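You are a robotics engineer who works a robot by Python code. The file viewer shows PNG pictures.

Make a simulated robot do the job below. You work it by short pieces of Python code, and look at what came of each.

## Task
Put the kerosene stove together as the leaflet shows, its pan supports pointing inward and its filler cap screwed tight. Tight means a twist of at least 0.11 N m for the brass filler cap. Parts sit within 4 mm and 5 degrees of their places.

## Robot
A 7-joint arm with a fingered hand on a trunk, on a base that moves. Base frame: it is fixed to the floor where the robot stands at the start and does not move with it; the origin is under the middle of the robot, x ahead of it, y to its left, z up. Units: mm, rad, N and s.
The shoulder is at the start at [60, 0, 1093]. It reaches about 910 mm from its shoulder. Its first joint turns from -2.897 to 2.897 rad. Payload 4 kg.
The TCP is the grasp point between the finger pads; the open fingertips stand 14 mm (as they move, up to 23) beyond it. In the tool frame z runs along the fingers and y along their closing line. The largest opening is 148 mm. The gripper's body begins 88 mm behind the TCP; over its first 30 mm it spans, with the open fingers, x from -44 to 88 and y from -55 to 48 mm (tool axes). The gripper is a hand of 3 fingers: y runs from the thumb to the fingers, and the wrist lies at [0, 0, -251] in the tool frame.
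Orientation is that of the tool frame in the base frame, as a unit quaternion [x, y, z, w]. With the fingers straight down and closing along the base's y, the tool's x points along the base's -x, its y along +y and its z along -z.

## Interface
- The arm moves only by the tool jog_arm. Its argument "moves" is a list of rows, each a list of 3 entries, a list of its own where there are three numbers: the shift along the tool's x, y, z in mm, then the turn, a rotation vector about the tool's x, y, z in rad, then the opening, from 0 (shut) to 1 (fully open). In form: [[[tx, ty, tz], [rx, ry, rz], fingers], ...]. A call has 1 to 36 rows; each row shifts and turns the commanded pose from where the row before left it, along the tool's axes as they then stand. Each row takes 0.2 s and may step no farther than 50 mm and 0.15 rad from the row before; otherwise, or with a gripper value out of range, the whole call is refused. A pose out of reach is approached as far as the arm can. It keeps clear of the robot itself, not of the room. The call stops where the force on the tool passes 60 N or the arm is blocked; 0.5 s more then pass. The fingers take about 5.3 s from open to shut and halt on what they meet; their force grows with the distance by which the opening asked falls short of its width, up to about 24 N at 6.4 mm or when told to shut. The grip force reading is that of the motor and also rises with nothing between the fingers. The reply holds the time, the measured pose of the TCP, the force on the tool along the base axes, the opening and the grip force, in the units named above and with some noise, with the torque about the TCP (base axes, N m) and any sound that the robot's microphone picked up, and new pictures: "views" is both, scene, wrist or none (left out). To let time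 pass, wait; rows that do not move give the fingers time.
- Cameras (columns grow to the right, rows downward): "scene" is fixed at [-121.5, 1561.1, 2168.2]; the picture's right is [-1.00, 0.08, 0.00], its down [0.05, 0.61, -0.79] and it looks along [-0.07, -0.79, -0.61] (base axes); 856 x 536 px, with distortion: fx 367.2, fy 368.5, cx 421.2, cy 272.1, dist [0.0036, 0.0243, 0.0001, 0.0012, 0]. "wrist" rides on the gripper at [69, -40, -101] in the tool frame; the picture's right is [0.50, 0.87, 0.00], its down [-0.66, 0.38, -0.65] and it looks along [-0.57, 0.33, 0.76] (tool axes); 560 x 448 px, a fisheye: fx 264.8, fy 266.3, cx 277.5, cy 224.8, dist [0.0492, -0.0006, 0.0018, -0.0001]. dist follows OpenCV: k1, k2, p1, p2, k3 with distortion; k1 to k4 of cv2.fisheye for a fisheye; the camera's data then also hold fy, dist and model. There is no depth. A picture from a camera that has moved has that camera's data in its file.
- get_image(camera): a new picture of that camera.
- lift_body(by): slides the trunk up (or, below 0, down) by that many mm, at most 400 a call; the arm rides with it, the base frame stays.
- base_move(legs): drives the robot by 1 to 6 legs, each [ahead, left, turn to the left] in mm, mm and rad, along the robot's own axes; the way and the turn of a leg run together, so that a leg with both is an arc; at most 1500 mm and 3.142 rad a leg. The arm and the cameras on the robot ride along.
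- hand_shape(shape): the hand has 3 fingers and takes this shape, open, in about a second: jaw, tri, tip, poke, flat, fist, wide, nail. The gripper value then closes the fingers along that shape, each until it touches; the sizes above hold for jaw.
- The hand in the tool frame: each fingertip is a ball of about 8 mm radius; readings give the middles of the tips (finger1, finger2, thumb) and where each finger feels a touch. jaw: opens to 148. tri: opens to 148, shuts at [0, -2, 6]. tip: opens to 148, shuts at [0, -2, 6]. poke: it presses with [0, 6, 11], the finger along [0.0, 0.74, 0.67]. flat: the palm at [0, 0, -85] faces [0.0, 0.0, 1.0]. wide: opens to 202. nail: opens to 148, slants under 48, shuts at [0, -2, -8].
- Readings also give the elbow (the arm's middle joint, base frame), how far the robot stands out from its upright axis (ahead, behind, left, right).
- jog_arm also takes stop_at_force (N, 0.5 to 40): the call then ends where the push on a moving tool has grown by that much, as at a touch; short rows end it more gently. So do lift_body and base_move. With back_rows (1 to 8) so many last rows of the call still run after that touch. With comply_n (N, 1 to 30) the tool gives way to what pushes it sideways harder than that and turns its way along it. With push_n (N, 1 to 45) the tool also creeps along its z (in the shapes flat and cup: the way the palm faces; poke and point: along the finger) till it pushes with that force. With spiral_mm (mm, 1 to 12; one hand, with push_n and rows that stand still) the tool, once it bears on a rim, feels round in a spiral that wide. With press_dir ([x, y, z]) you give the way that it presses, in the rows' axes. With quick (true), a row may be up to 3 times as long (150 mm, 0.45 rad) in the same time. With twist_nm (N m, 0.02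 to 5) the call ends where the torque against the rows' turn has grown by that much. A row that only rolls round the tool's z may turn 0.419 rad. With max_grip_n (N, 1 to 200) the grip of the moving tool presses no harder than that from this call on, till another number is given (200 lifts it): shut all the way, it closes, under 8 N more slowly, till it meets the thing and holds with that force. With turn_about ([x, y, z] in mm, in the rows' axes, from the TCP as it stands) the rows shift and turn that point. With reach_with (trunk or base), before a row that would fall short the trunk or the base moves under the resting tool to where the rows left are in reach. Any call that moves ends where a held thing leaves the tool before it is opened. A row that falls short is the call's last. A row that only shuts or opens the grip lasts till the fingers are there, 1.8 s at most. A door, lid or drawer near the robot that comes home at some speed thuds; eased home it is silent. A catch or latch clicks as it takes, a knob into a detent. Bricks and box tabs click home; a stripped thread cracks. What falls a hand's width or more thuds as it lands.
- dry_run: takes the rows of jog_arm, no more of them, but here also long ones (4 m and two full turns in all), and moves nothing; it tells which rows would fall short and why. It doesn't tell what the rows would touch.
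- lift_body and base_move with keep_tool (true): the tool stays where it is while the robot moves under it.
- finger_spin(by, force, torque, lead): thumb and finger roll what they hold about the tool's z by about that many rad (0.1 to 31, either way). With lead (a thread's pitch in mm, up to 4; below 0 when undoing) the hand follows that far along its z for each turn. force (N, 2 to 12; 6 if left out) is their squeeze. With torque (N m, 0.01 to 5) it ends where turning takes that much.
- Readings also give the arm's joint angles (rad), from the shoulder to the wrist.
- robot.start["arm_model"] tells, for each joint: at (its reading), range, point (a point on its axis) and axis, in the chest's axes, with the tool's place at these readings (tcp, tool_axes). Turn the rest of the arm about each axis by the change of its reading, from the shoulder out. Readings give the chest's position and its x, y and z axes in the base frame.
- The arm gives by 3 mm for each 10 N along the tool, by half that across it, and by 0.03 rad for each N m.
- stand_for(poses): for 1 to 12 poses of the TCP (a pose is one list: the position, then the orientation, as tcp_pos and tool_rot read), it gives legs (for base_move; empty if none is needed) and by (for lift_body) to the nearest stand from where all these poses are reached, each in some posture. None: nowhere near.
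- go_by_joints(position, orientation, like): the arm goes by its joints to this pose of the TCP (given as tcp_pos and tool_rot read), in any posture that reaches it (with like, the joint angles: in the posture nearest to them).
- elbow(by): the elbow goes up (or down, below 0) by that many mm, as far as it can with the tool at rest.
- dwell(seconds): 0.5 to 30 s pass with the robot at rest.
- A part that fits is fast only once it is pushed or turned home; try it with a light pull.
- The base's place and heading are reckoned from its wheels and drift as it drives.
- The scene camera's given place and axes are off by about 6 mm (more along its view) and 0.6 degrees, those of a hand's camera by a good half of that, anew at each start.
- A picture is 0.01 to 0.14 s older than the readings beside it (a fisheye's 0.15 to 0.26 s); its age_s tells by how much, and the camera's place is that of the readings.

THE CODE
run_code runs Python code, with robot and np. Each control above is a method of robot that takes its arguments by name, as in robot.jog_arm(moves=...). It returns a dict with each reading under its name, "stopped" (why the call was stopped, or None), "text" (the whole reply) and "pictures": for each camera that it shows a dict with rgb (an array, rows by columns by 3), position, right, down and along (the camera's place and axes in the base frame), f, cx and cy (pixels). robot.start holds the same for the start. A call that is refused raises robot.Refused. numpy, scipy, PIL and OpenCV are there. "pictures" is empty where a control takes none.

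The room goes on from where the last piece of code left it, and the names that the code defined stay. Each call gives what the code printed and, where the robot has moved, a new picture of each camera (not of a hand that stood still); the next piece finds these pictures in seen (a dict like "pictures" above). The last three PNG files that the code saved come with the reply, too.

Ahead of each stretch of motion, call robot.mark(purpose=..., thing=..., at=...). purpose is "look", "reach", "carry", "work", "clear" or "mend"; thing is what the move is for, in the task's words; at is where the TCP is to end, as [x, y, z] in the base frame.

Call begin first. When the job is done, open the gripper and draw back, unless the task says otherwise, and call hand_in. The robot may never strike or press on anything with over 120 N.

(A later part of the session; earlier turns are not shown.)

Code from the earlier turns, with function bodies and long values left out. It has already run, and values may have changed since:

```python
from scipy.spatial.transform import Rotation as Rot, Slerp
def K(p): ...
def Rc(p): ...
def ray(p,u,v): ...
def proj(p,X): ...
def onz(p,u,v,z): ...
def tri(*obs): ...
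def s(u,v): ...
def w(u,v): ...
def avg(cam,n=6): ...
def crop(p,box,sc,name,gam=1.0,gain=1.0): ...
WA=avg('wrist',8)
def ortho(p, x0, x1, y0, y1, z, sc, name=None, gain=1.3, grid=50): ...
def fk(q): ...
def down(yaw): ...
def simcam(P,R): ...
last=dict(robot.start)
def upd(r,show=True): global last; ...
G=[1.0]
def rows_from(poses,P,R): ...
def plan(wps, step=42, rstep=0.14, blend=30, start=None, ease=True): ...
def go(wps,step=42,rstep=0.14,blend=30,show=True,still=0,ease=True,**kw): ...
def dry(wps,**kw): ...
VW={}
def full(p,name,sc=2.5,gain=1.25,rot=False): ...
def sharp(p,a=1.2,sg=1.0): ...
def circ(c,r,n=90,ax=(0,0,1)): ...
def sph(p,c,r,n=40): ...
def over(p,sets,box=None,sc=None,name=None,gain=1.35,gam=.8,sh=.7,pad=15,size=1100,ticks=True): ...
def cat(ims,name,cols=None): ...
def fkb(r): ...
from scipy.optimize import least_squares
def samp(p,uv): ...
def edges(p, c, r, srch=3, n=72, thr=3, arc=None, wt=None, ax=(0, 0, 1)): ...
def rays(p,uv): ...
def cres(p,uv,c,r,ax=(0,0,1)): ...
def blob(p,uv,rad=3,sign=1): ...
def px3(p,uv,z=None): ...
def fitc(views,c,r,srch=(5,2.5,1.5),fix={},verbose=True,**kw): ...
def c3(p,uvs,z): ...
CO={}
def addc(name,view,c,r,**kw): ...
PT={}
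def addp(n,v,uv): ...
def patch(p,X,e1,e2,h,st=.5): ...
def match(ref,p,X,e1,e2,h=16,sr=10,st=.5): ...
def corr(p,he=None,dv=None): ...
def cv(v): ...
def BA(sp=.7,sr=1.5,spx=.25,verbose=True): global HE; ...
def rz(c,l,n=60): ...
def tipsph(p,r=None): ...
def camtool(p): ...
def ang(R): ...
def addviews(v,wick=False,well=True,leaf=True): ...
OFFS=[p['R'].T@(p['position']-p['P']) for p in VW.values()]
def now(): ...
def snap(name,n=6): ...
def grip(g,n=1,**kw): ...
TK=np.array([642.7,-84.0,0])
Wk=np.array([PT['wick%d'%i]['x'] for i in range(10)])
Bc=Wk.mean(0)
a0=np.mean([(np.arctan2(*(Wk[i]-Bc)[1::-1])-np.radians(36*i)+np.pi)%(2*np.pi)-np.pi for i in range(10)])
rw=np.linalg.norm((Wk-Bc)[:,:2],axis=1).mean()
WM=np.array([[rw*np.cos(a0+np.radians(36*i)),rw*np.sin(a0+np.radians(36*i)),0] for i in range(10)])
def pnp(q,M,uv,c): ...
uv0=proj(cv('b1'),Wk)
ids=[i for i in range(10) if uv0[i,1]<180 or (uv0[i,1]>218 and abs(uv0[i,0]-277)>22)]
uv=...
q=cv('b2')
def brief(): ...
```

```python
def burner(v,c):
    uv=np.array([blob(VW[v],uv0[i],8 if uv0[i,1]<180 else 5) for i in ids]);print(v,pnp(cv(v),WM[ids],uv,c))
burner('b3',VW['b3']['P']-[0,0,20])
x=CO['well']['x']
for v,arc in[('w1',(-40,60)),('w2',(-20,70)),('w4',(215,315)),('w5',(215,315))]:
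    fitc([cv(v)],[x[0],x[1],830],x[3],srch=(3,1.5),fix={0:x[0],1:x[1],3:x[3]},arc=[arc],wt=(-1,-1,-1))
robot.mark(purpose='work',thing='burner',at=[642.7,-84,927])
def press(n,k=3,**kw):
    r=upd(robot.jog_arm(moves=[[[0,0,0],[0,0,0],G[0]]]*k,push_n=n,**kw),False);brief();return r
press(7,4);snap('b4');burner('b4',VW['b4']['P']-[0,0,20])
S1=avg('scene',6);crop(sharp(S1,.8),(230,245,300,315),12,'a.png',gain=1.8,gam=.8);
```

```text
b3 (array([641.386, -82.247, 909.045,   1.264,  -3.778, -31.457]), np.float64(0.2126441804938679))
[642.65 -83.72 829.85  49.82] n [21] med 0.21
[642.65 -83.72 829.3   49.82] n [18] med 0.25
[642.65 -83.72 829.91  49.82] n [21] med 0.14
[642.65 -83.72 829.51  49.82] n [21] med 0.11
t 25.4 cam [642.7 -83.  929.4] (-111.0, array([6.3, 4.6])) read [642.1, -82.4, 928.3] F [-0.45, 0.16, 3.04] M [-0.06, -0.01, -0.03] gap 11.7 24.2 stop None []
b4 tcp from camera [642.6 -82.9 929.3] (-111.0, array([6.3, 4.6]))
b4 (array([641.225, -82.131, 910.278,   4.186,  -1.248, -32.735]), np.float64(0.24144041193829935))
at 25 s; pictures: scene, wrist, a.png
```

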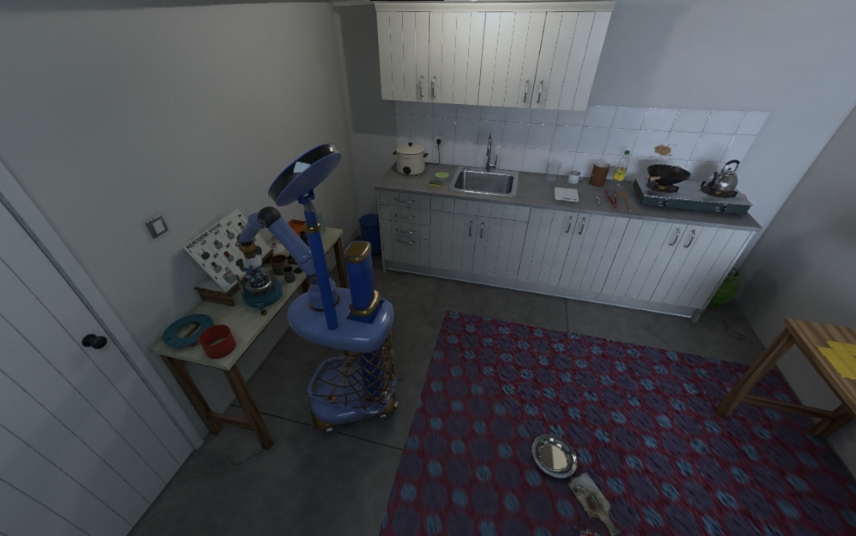

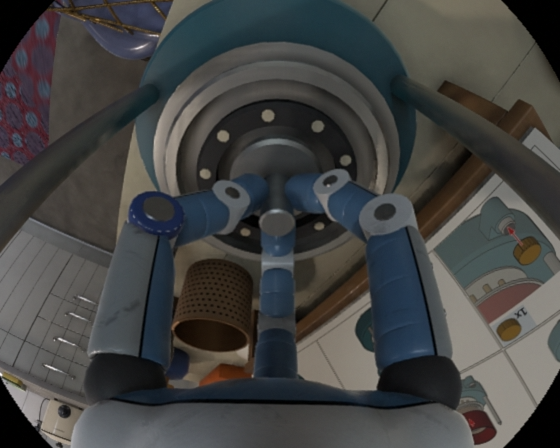

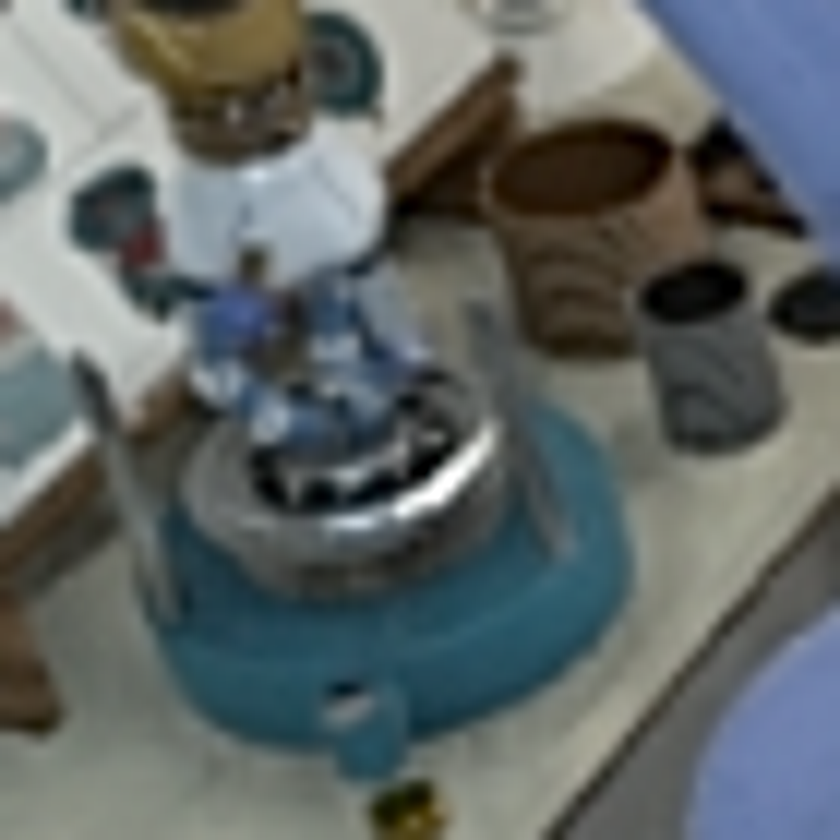

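```python
c,r=c3(cv('w2'),[(221.5,65),(242,47),(262.5,63),(243,87)],882);print(c,r)
xg,E=fitc([cv('w1'),cv('w2'),cv('w4')],c,r-1,srch=(2.5,1.5),wt=(1,1,1))
c,r=c3(cv('w2'),[(148,118),(178,89),(210,116),(183,147)],892);print(c,r)
xb,E=fitc([cv('w1'),cv('w2'),cv('w4'),cv('b3')],c,r-2,srch=(2.5,1.5),wt=(1,1,1))
c,r=c3(cv('w2'),[(175.5,37),(194,17.5),(213,37),(195,56)],808);print(c,r)
xd,E=fitc([cv('w1'),cv('w2'),corr(WA)],c,r,srch=(2.5,1.5),wt=(1,1,1))
S_=rz(xg,[(xg[3],xg[2]),(xg[3]+2,796)])+rz(xb,[(xb[3],xb[2]),(xb[3]+2,796)])+rz(xd,[(xd[3],xd[2]),(7,xd[2]+15)])
cat([over(cv(v),S_,size=700,pad=5) for v in('w1','w2','w4','b3')],'a.png',2)
```

```text
[ 523.79  -221.163  882.   ] 27.742444158026125
[ 523.02 -222.57  880.28   26.71] n [72, 66, 72] med 0.16
[ 594.88  -318.001  892.   ] 48.4734204044181
[ 596.32 -320.95  888.39   45.71] n [72, 68, 72, 72] med 0.13
[ 489.645 -305.123  808.   ] 30.5478686712243
[ 487.99 -304.15  814.46   29.77] n [67, 71, 72] med 0.26
at 25 s; pictures: a.png
```

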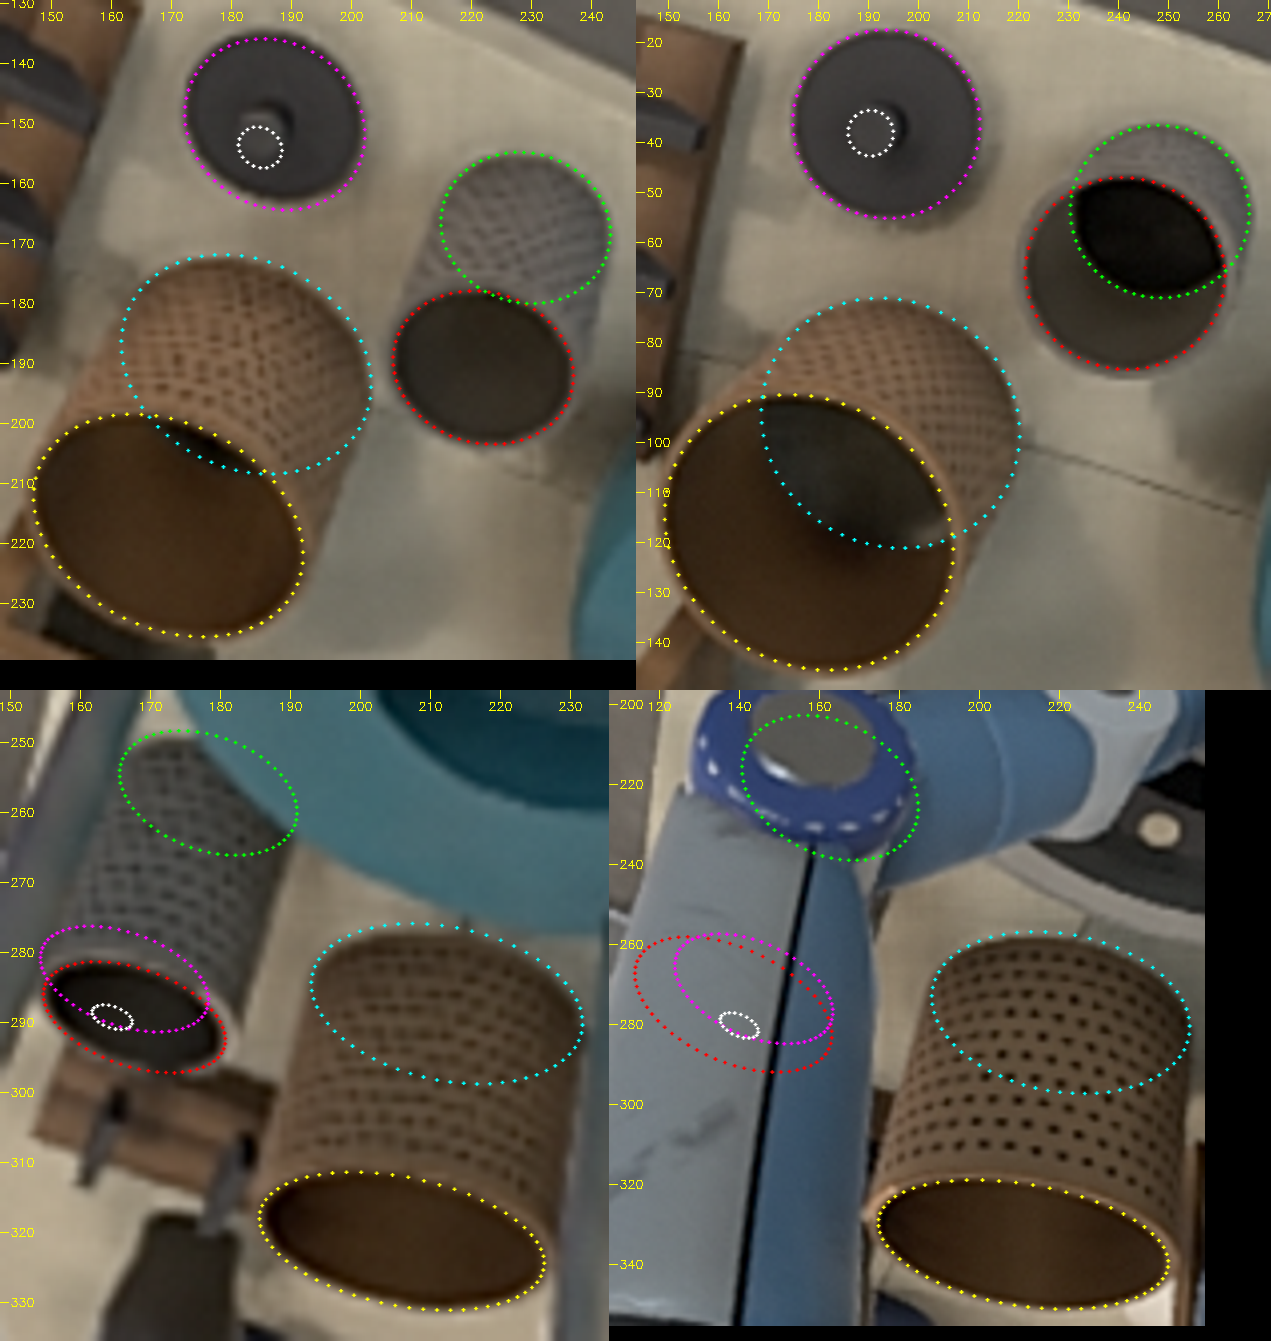

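```python
robot.mark(purpose='clear',thing='burner',at=[642,-84,1045])
G[0]=.2;upd(robot.jog_arm(moves=[[[0,0,0],[0,0,0],.2]]),False)
robot.mark(purpose='reach',thing='inner sleeve',at=[523,-222.6,870])
go([([642.6,-83,1050],None,.35),([523.5,-222.6,1050],None,.5),([523.5,-222.6,905],down(-111),.58)],step=32,blend=45,show=False,still=1);brief();snap('g1')
q=cv('g1');x,E=fitc([q],xg[:3],xg[3],srch=(5,2),fix={3:xg[3]},wt=(1,1,1))
over(q,rz(xg,[(xg[3],xg[2])])+rz(xd,[(xd[3],xd[2])]),(100,40,460,400),3,'a.png');
```

```text
t 30.9 cam [ 522.3 -222.3  901.7] (-111.02, array([1.9, 0.6])) read [522.5, -222.0, 901.3] F [-0.2, 0.6, 0.5] M [0.01, 0.03, -0.03] gap 84.8 0.1 stop None []
g1 tcp from camera [ 522.3 -222.3  901.6] (-111.02, array([1.9, 0.6]))
[ 520.78 -220.29  881.84   26.71] n [72] med 0.08
a.png (100, 40, 460, 400) 3
at 31 s; pictures: scene, wrist, a.png
```

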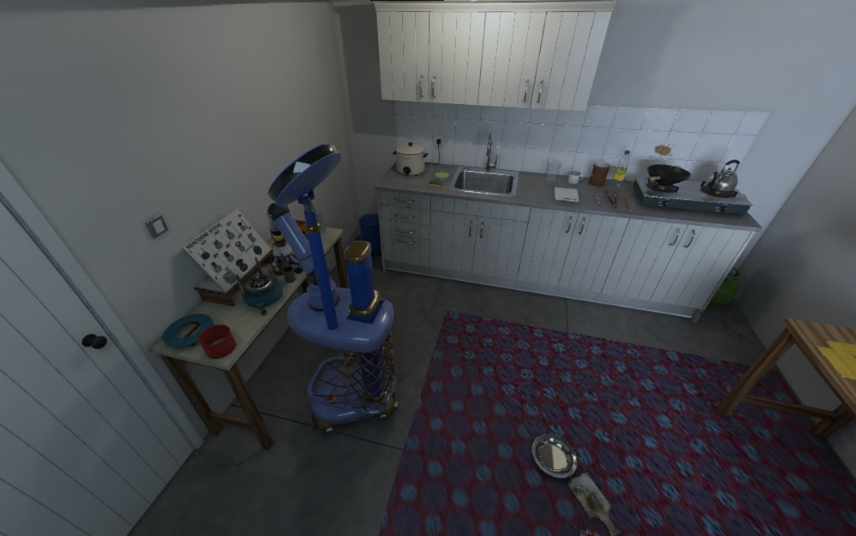

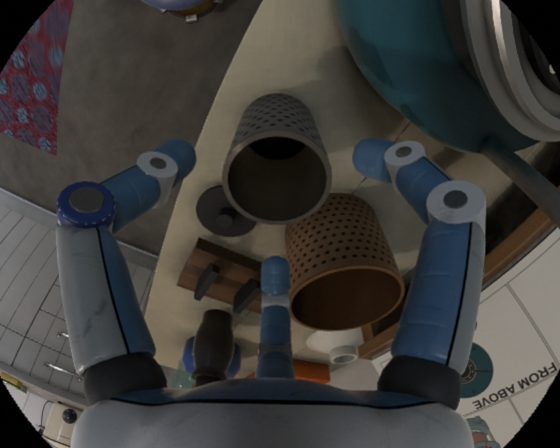

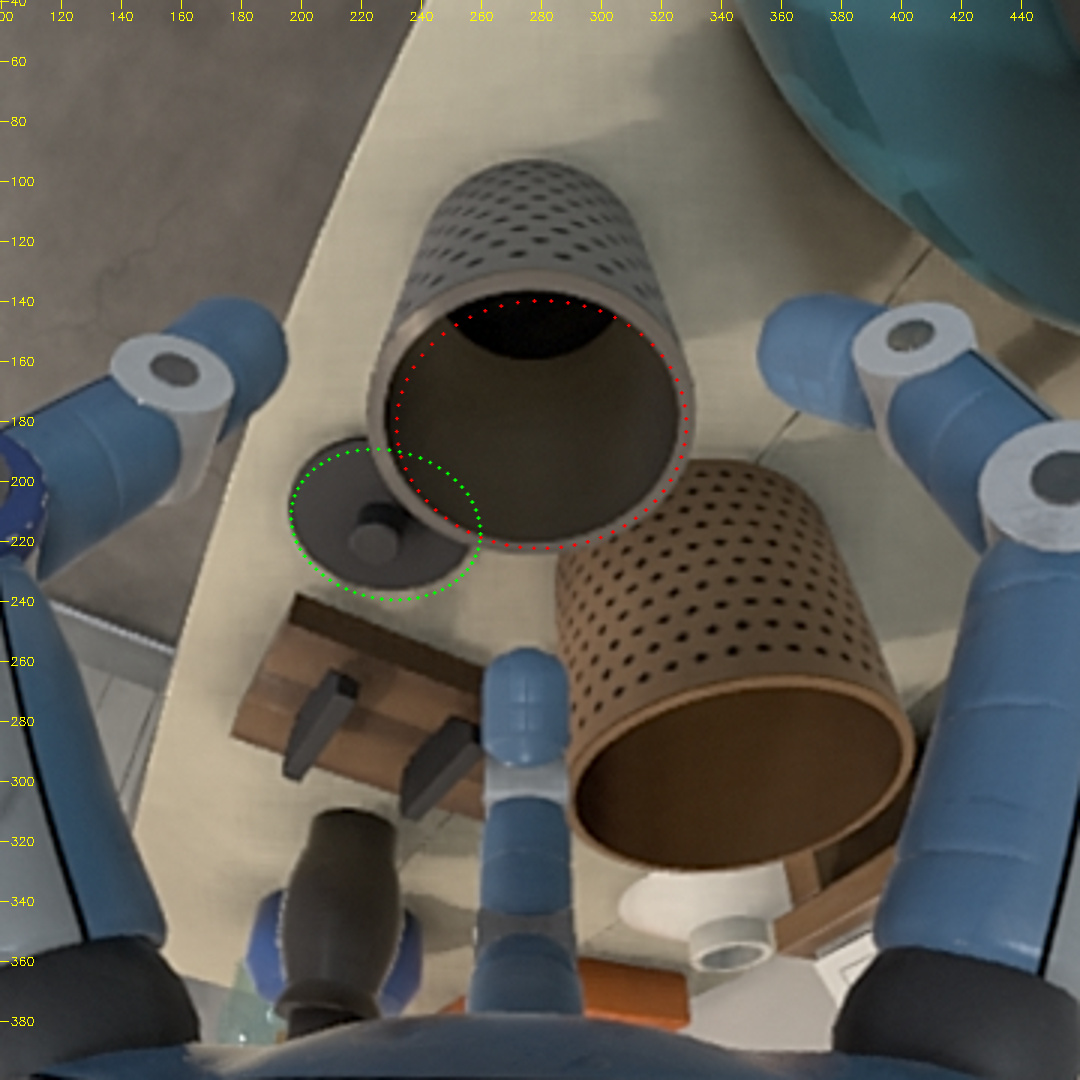

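```python
def addcirc(name,views,x0=None,srch=(5,2),**kw):
    if name not in CO: CO[name]=dict(x=np.array(x0,float),obs={})
    x=CO[name]['x']
    for v in views:
        q=cv(v);xx,E=fitc([q],x[:3],x[3],srch=srch,fix={2:x[2]},verbose=False,**kw);e=E[0];CO[name]['obs'][v]=e[abs(cres(q,e,xx[:3],xx[3]))<.5];print(name,v,xx.round(1),len(CO[name]['obs'][v]))
addcirc('grey',['w1','w2','w4'],xg,(2,1.5),wt=(1,1,1));addcirc('grey',['g1'],wt=(1,1,1))
addcirc('brown',['w1','w2','w4','b3'],xb,(2,1.5),wt=(1,1,1));addcirc('brown',['g1'],srch=(3,1.5),wt=(1,0,-.7))
BA()
print(np.mean(OFFS,0),np.std(OFFS,0))
Wk=np.array([PT['wick%d'%i]['x'] for i in range(10)]);Bc=Wk.mean(0);rw2=np.linalg.norm((Wk-Bc)[:,:2],axis=1).mean();WM*=rw2/rw;rw=rw2;print(Bc,rw)
for v in('b1','b2','b3','b4'):
    uv=np.array([blob(VW[v],uv0[i],8 if uv0[i,1]<180 else 5) for i in ids]);q=cv(v)
    x,e=pnp(q,WM[ids],uv,VW[v]['P']-[0,0,23]);R=VW[v]['R']
    print(v,x[:3],'cam rel. to stem',R.T@(q['position']-x[:3]),'tips',np.mean(VW[v]['tips'],0))
```

```text
grey w1 [ 523.2 -223.   880.3   26.8] 70
grey w2 [ 523.  -222.5  880.3   26.8] 66
grey w4 [ 523.2 -221.5  880.3   25.9] 65
grey g1 [ 520.9 -221.2  880.3   27.1] 72
brown w1 [ 596.1 -321.   888.4   45.4] 65
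brown w2 [ 596.4 -321.   888.4   45.7] 65
brown w4 [ 597.1 -320.5  888.4   45.4] 72
brown b3 [ 596.  -320.9  888.4   45.9] 66
brown g1 [ 595.1 -320.3  888.4   46.1] 64
HE [-2.114  2.767 -4.798 -0.91   1.488  0.477] sd [0.666 0.629 2.014 1.022 1.448 1.567] rms 0.08954529234784922
b2 [-0.1  0.3  0.2 -0.6  0.1  0.1]
b3 [-0.2 -0.2  0.   0.5  0.3 -0.2]
g1 [ 1.  -0.6 -0.6 -0.5 -1.3  0. ]
w1 [ 1.1  1.2 -0.5 -0.7 -0.5 -1.6]
w2 [-0.9 -0.7  0.8  1.  -0.  -0.3]
w3 [-0.6 -0.4  0.1  0.3  1.2  0.5]
w4 [ 0.4  0.2  0.1 -0.6  0.8  0.4]
w5 [-0.7  0.2 -0.1  0.5  0.4  1.2]
well [642.9 -83.7 861.7  49.7] [0.6 0.6 2.2 0.1]
grey [ 523.2 -221.8  882.4   26.7] [0.5 0.5 2.2 0.1]
brown [ 596.4 -320.3  890.    45.6] [0.6 0.6 2.2 0.1]
[ 69.057 -40.677 -98.749] [0.912 1.033 1.051]
[688.999 144.249 869.741] 39.06625174352265
b1 [686.134 144.772 870.997] cam rel. to stem [  66.999  -36.813 -122.308] tips [0.133 0.2   6.2  ]
b2 [ 641.294  -84.078 1094.617] cam rel. to stem [  67.204  -37.448 -122.175] tips [0.367 1.167 5.967]
b3 [642.474 -83.033 910.321] cam rel. to stem [  67.077  -37.756 -121.922] tips [0.333 0.9   5.133]
b4 [642.54  -82.809 911.561] cam rel. to stem [  67.02   -37.699 -121.26 ] tips [0.333 0.9   5.133]
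at 31 s; pictures: none, as the robot has not moved
```

```python
go([([523.0,-221.6,870],down(-111),.48)],step=12,show=False)
def shut(g=0,n=1,**kw):
    G[0]=g;upd(robot.jog_arm(moves=[[[0,0,0],[0,0,0],g]]*n,**kw),False);brief();print(last['fingertips'],last.get('touch'))
shut(0,1,max_grip_n=14);snap('g2')
if last['finger_gap']>45 and len([t for t in last.get('touch',[]) if t is not None])==3:
    robot.mark(purpose='carry',thing='inner sleeve',at=[642.7,-83,970])
    go([([523,-221.6,1108],None,0),([642.8,-83,1108],None,0),([642.8,-83,1035],down(-111),0)],step=32,blend=45,still=1,show=False);brief();snap('g3')
```

```text
t 33.5 cam [ 524.1 -222.5  870.9] (-111.03, array([-5.6,  0. ])) read [524.1, -222.1, 870.5] F [-0.16, 0.07, 0.1] M [0.03, -0.02, -0.02] gap 54.2 13.5 stop None []
[[30.8, 18.4, 5.3], [-29.8, 19.0, 6.2], [0.3, -33.7, 7.0]] [[25.9, 15.2, 6.1], [-25.7, 15.2, 5.7], [-0.3, -28.9, 5.9]]
g2 tcp from camera [ 524.1 -222.4  870.8] (-111.03, array([-5.6,  0. ]))
t 37.6 cam [ 642.6  -81.  1036.6] (-111.05, array([-3.1, -3.3])) read [642.2, -80.7, 1036.5] F [-0.3, 0.1, -1.0] M [-0.02, -0.02, -0.03] gap 53.8 14.1 stop None []
g3 tcp from camera [ 642.5  -80.9 1036.6] (-111.05, array([-3.1, -3.3]))
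at 38 s; pictures: scene, wrist
```

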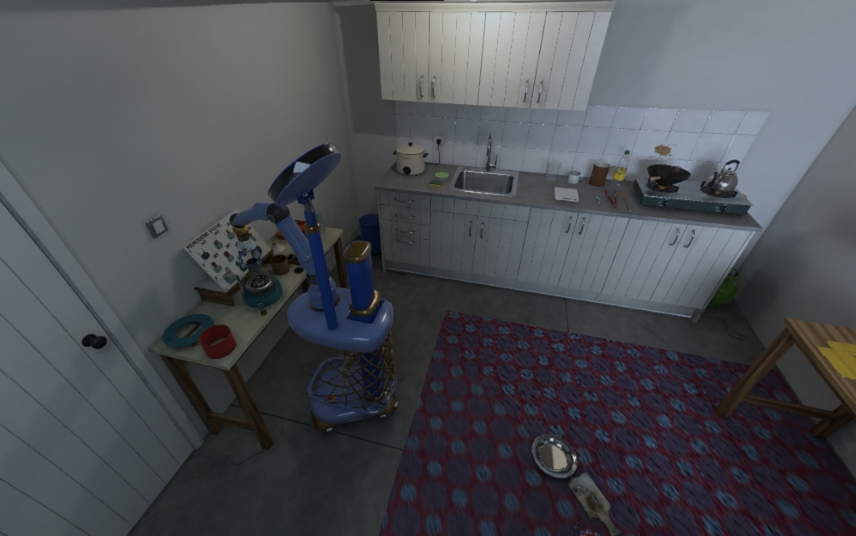

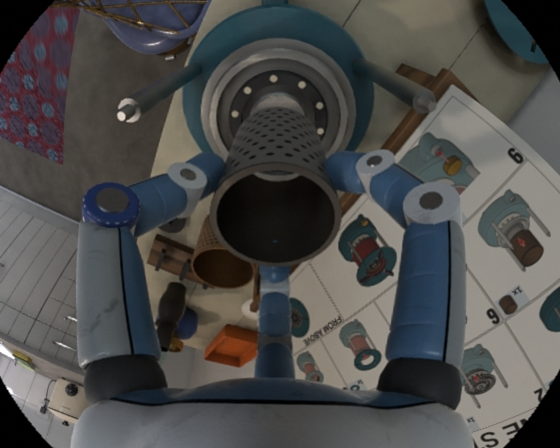

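```python
BU=np.array([642.5,-82.9,911.0,0,0,-32.])
def wicks(v,ids,rad=4):
    q=cv(v);X=Rot.from_rotvec(BU[3:]/1000).apply(WM)+BU[:3];uv=np.array([blob(VW[v],u,rad) for u in proj(q,X[ids])])
    o=least_squares(lambda x:np.r_[(proj(q,Rot.from_rotvec([0,0,x[3]/1000]).apply(WM[ids])+x[:3])-uv).ravel()/.15,(x[2]-BU[2])/1.],np.r_[BU[:3],BU[5]]);print('burner',o.x,abs(o.fun).max()*.15);return o.x
wb=wicks('g3',[1,2,3,4,5])
def held(v,ri,ro,ztop,h,wtop=(1,1,1),wbot=(1,1,1),arc=(45,153),name='a.png',arct=None,srch=(5,2)):
    q=cv(v);P=VW[v]['P']
    xt,Et=fitc([q],P+[0,0,ztop],ri,srch=srch,fix={3:ri},wt=wtop,arc=arct)
    xb_,Eb=fitc([q],xt[:3]-[0,0,h],ro,srch=srch,fix={3:ro,2:xt[2]-h},wt=wbot,arc=[arc],n=144)
    print('top rel',xt[:3]-P,'bottom rel',xb_[:3]-P)
    over(q,[circ(xt[:3],ri),circ(xb_[:3],ro),px3(q,Eb[0])],name=name,pad=30,size=900);return xt,xb_
fitc([cv('g1')],CO['grey']['x'][:3],29.5,srch=(2,1.5),arc=[(200,340)],fix={0:CO['grey']['x'][0],1:CO['grey']['x'][1],2:CO['grey']['x'][2]})
fitc([cv('g1')],np.r_[CO['grey']['x'][:2],801],29.5,srch=(3,1.5),arc=[(45,153)],fix={0:CO['grey']['x'][0],1:CO['grey']['x'][1],3:29.5},wt=(1,1,1))
held('g2',26.7,29.5,12,81);held('g3',26.7,29.5,12,81);
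```

```text
burner [643.004 -82.553 910.486 -34.689] 0.12952784151011087
[ 523.24 -221.79  882.39   29.96] n [29] med 0.21
[ 523.24 -221.79  800.29   29.5 ] n [22] med 0.1
[ 524.27 -222.89  883.05   26.7 ] n [72] med 0.11
[ 523.99 -222.44  802.05   29.5 ] n [44] med 0.15
top rel [ 0.142 -0.472 12.211] bottom rel [ -0.13   -0.025 -68.789]
a.png (187, 74, 365, 291) 4
[ 642.04  -81.23 1049.58   26.7 ] n [70] med 0.15
[642.39 -81.67 968.58  29.5 ] n [32] med 0.21
top rel [-0.478 -0.294 12.947] bottom rel [ -0.128  -0.74  -68.053]
a.png (186, 76, 364, 292) 4
at 38 s; pictures: a.png
```

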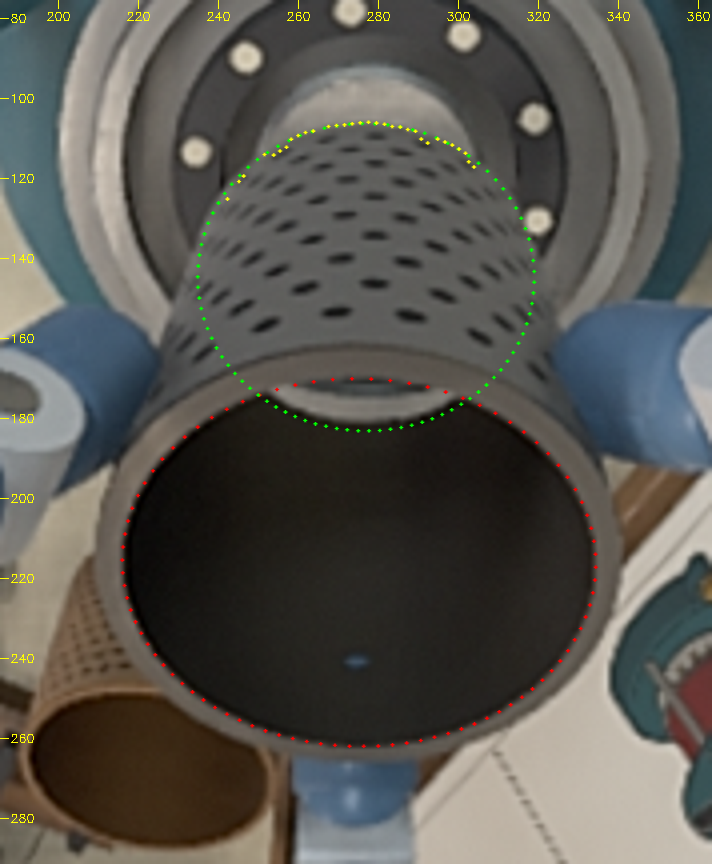

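```python
BU[:3]=wb[:3];BU[5]=wb[3]
def lower(xy,z1,z2,z3,F=4,step=20):
    go([([xy[0],xy[1],z1],None,None)],step=step,show=False);brief()
    go([([xy[0],xy[1],z2],None,None),([xy[0],xy[1],z3],None,None)],step=4,blend=0,ease=False,show=False,stop_at_force=F);brief()
lower((643.1,-81.9),988,982,955);snap('g4');wicks('g4',[1,2,3,4,5],5);held('g4',26.7,29.5,12,81);
```

```text
t 39.1 cam [642.9 -81.7 985.7] (-111.03, array([-1.9, -2. ])) read [643.5, -81.0, 985.9] F [0.0, -0.5, -0.5] M [-0.01, 0.01, 0.02] gap 53.8 13.9 stop None []
t 40.9 cam [644.  -83.3 969.5] (-110.98, array([-1.2, -1.9])) read [643.7, -83.3, 969.3] F [-0.5, 0.5, 0.7] M [0.0, 0.03, 0.0] gap 54.2 13.1 stop stopped in row 7: the force on the tool changed by as much as was asked; the commanded pose now lies on the row's line, as far along as the tool got []
g4 tcp from camera [644.  -83.3 969.5] (-110.98, array([-1.2, -1.9]))
burner [643.177 -82.856 910.963 -32.711] 0.0769595611726004
[643.54 -83.67 982.55  26.7 ] n [72] med 0.09
[646.52 -81.85 901.55  29.5 ] n [40] med 0.64
top rel [-0.435 -0.393 13.031] bottom rel [  2.548   1.43  -67.969]
a.png (186, 72, 364, 292) 4
at 41 s; pictures: scene, wrist, a.png
```

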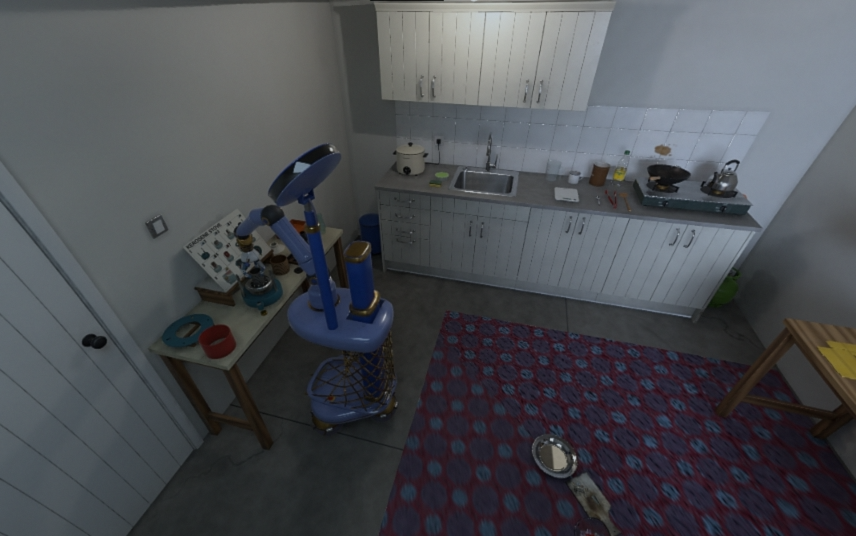

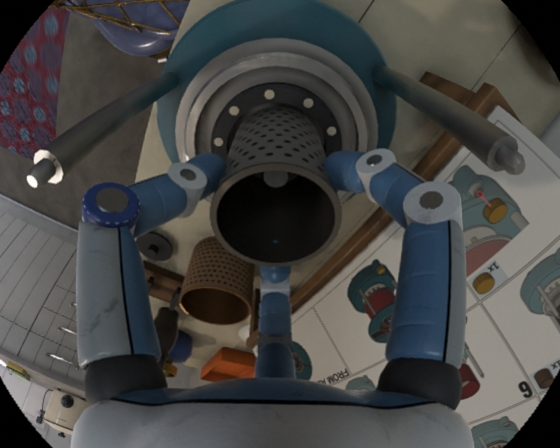

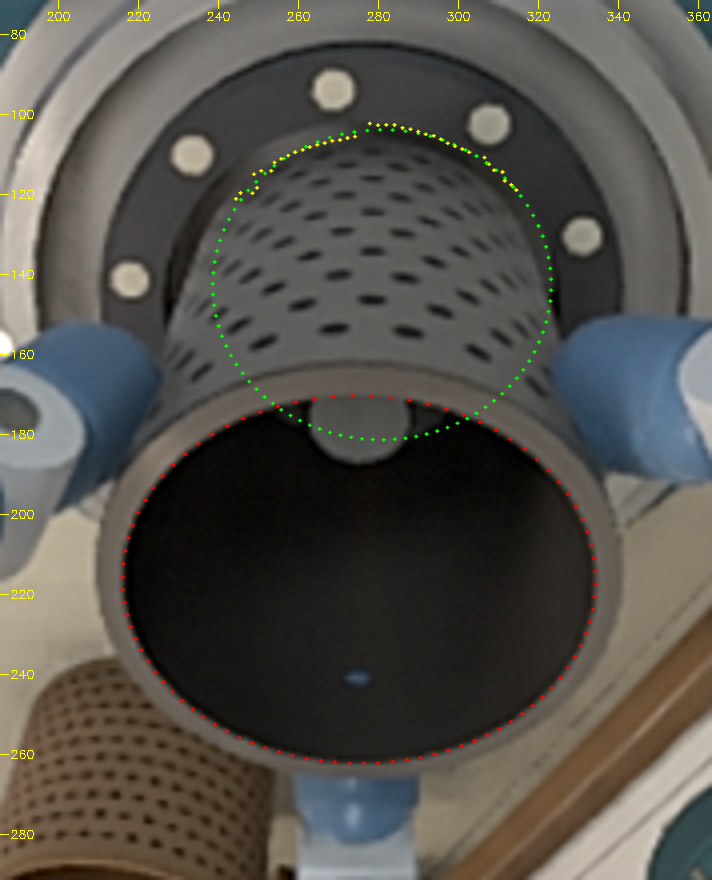

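```python
print(tri((cv('g1'),224.5,219.7),(cv('w1'),185,152),(cv('w2'),191.3,37.5)))
xd,E=fitc([cv(v) for v in('w1','w2','g1','g4')],[488,-303,810],30,srch=(3,1.5),wt=(1,1,1))
xk,E=fitc([cv(v) for v in('g1',)],[xd[0],xd[1],824],7.5,srch=(2.5,1.5),wt=(-1,-1,-1),thr=1,fix={1:xd[1]})
S_=rz(xd,[(xd[3],xd[2])])+rz(xk,[(xk[3],xk[2]),(xk[3],xd[2]+1)])
cat([over(cv(v),S_,size=500,pad=6,gain=2) for v in('w1','w2','g1','g4')],'a.png',2)
```

```text
(array([ 488.4, -305.1,  821.8]), [0.6, 0.6, 0.2])
[ 488.7  -304.84  811.19   30.25] n [72, 71, 54, 63] med 0.2
[ 487.89 -304.84  823.02    7.56] n [72] med 0.16
at 41 s; pictures: a.png
```

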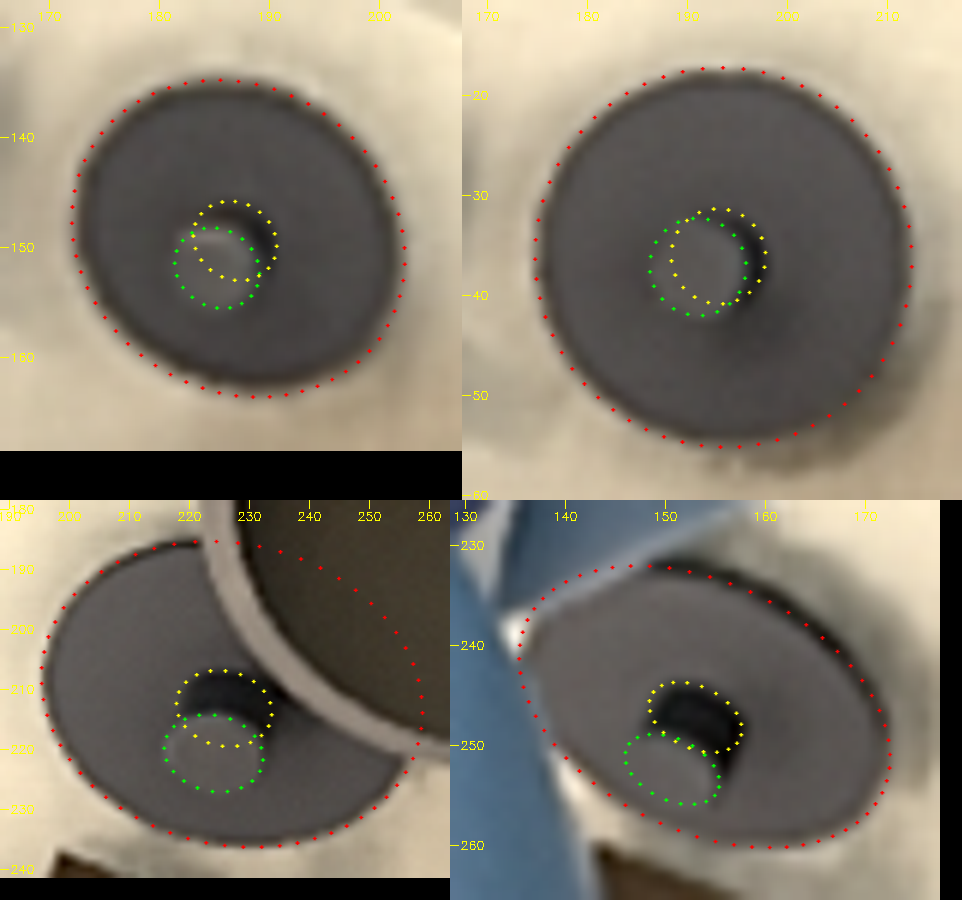

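```python
cat([over(cv('w2'),[],(100,5,170,110),size=700,gain=2),over(cv('g1'),[],(170,230,270,325),size=700,gain=2),over(corr(WA),[],(112,130,182,215),size=600,gain=2),over(cv('g3'),[],(140,225,215,295),size=600,gain=2)],'a.png',2)
```

```text
at 41 s; pictures: a.png
```

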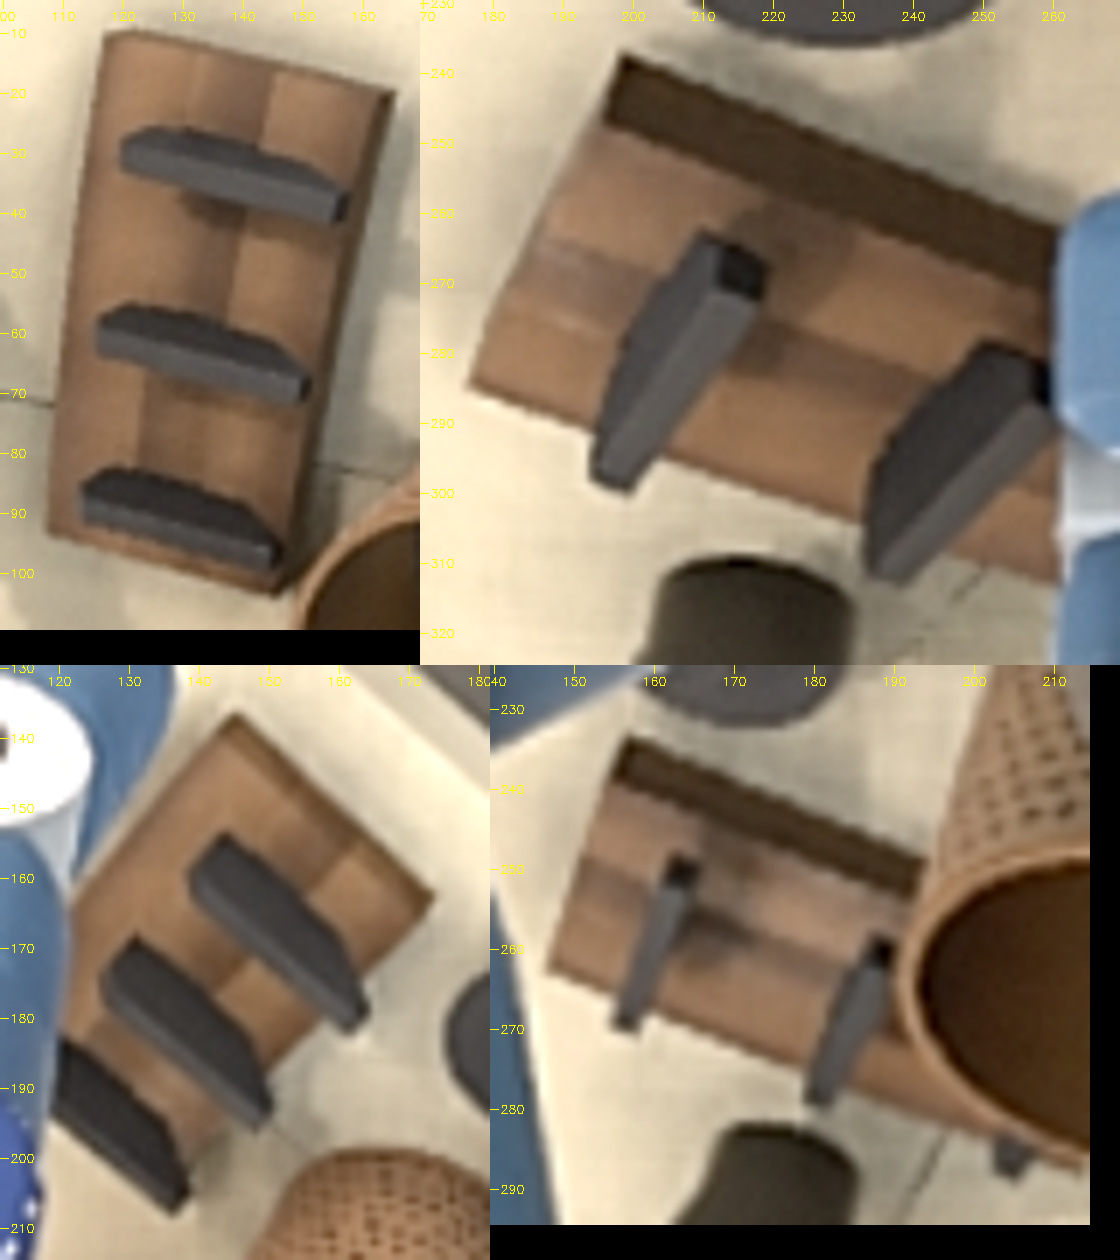

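```python
print(tri((cv('w2'),155.3,39.8),(cv('g1'),214.8,271.5),(cv('g3'),163,252.5),(corr(WA),161.3,181)))
print(tri((cv('w2'),119.7,31.3),(cv('g1'),197,299.3),(cv('g3'),156.3,270.3),(corr(WA),139,161)))
print(tri((cv('w2'),162,19.5),(cv('g1'),195.7,247),(cv('g3'),154.6,238.7)),tri((cv('w2'),165.3,19.7),(cv('g1'),198.5,237),(cv('g3'),156.7,233)))
robot.mark(purpose='clear',thing='inner sleeve',at=[644,-83,1045])
def release(g):
    G[0]=g;upd(robot.jog_arm(moves=[[[0,0,0],[0,0,0],g]]),False);brief()
release(.5)
robot.mark(purpose='reach',thing='flame spreader',at=[488.5,-305,826])
go([([644,-83.3,1050],None,.5),([488.6,-304.9,1050],down(-105),.32),([488.6,-304.9,852],down(-105),.2)],step=32,blend=45,show=False,still=1);brief();snap('d1')
addcirc('disc',['d1'],xd,wt=(1,1,1));q=cv('d1')
x1,E=fitc([q],xd[:3],30.1,srch=(4,1.5),wt=(1,1,1),fix={3:30.1})
x2,E=fitc([q,cv('g1')],xk[:3],7.5,srch=(3,1.5),wt=(-1,-1,-1),thr=1)
del CO['disc']
over(q,[circ(x1[:3],x1[3]),circ(x2[:3],x2[3],30)],name='a.png',gain=1.8,pad=40);
```

```text
(array([ 483.2, -354.2,  844.2]), [0.7, 1.4, 0.7, 2.7])
(array([ 461. , -408.8,  844.6]), [0.8, 1.2, 1.1, 2.0])
(array([ 456.9, -351.5,  815.5]), [1.3, 0.6, 0.7]) (array([ 457.4, -350.5,  802.2]), [0.4, 0.3, 0.4])
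t 42.8 cam [644.  -82.3 967.1] (-110.99, array([-1.2, -3.4])) read [643.0, -82.7, 967.9] F [-0.2, -0.36, 0.18] M [0.0, 0.0, 0.02] gap 73.0 0.0 stop None []
t 47.3 cam [ 486.8 -304.9  852.9] (-105.17, array([3.2, 4.9])) read [487.4, -305.7, 852.5] F [0.5, 0.0, 0.1] M [0.04, 0.0, -0.03] gap 27.4 0.0 stop None []
d1 tcp from camera [ 486.9 -304.9  852.8] (-105.17, array([3.2, 4.9]))
disc d1 [ 487.9 -304.1  811.2   30.5] 40
[ 487.6  -303.15  813.11   30.1 ] n [57] med 0.25
[ 487.42 -304.53  822.6     7.73] n [72, 72] med 0.42
a.png (188, 75, 367, 244) 6
at 47 s; pictures: scene, wrist, a.png
```

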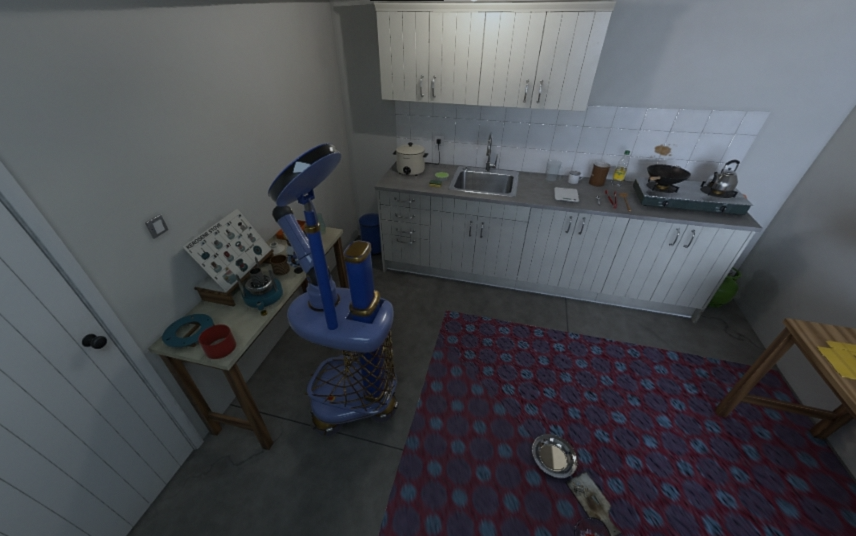

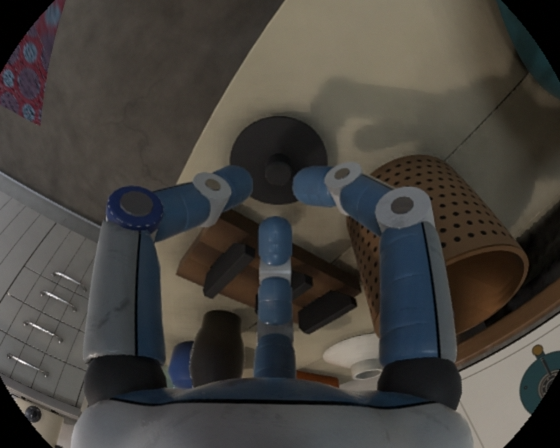

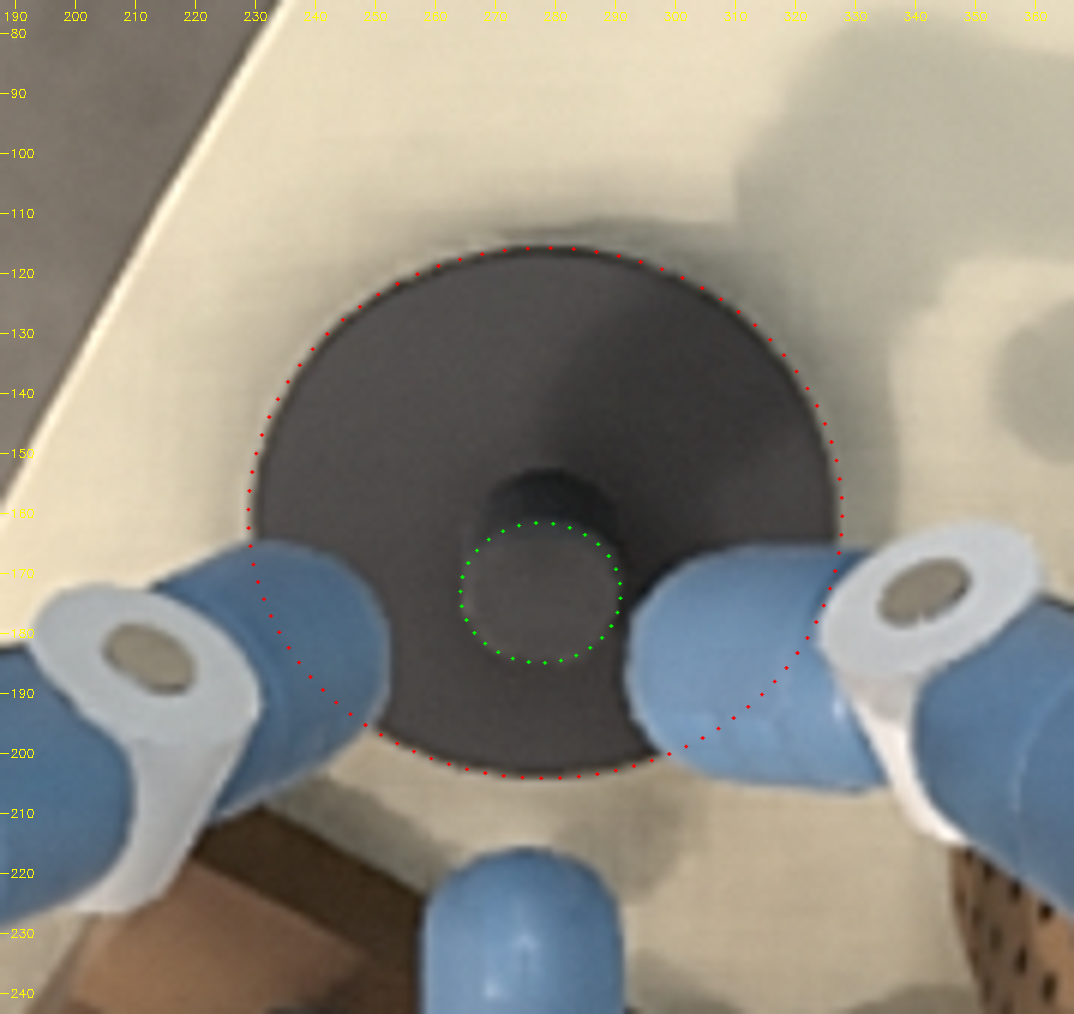

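```python
go([([487.7,-304.1,836],None,.17),([487.7,-304.1,822],None,.17)],step=4,blend=0,ease=False,show=False,stop_at_force=2);brief();print(last.get('touch'))
shut(0,1,max_grip_n=10);snap('d2');
```

```text
t 49.6 cam [ 488.8 -304.7  823.8] (-105.08, array([2.9, 4.3])) read [489.3, -305.2, 824.0] F [-0.3, -0.3, -0.1] M [0.01, 0.04, 0.0] gap 25.3 0.1 stop stopped in row 8: the force on the tool changed by as much as was asked; the commanded pose now lies on the row's line, as far along as the tool got []
[None, None, [-2.7, -22.2, 14.8]]
t 51.1 cam [ 488.9 -304.4  823.6] (-105.07, array([3.3, 4.8])) read [489.4, -304.9, 823.7] F [-0.06, 0.26, 1.1] M [0.02, -0.01, 0.0] gap 12.4 6.8 stop None []
[[12.4, 7.3, 5.9], [-11.5, 6.0, 5.2], [0.2, -13.0, 5.8]] [[8.0, 4.1, 6.8], [-7.2, 4.4, 4.5], [1.2, -6.7, 5.3]]
d2 tcp from camera [ 489.  -304.4  823.6] (-105.07, array([3.3, 4.8]))
at 51 s; pictures: scene, wrist
```

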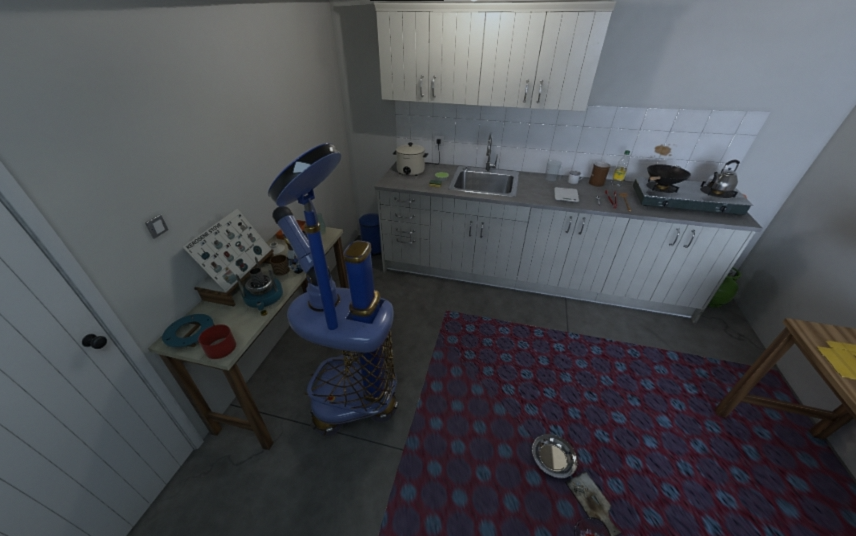

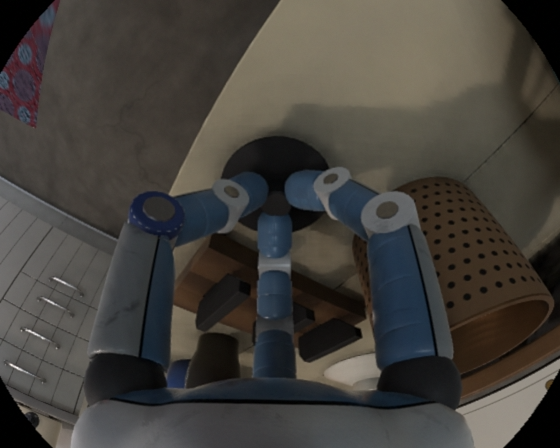

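```python
robot.mark(purpose='carry',thing='flame spreader',at=[643.5,-83.5,997])
go([([489,-304.4,1062],None,0),([643.5,-83.3,1062],down(-111),0),([643.5,-83.3,1025],down(-111),0)],step=32,blend=45,show=False,still=1);brief();snap('d3')
q=cv('d3');P=q['P']
x0,E=fitc([cv('d2')],VW['d2']['P']-[0,0,13],30.3,srch=(4,1.5),wt=(1,1,1),fix={3:30.3});print(x0[:3]-VW['d2']['P'])
x1,E=fitc([q],P-[0,0,13],30.3,srch=(4,1.5),wt=(1,1,1),fix={3:30.3});print(x1[:3]-P)
x2,E2=fitc([q],[643.5,-83.5,982.5],26.7,srch=(4,1.5),wt=(1,1,1),fix={3:26.7,2:982.5},arc=[(45,153)],n=144)
over(q,[circ(x1[:3],x1[3]),circ(x2[:3],x2[3]),px3(q,E2[0])],name='a.png',gain=1.8,pad=30);
```

```text
t 55.3 cam [ 643.4  -82.2 1025.4] (-111.08, array([2.6, 0.1])) read [644.2, -82.3, 1024.0] F [0.6, 0.2, -0.4] M [0.0, 0.01, 0.01] gap 11.2 9.7 stop None []
d3 tcp from camera [ 643.4  -82.2 1025.3] (-111.08, array([2.6, 0.1]))
[ 488.73 -304.39  811.     30.3 ] n [47] med 0.26
[ -0.234   0.04  -12.574]
[ 643.79  -81.33 1014.11   30.3 ] n [34] med 0.56
[  0.365   0.874 -11.198]
[643.35 -82.67 982.5   26.7 ] n [44] med 0.1
a.png (189, 93, 365, 263) 6
at 55 s; pictures: scene, wrist, a.png
```

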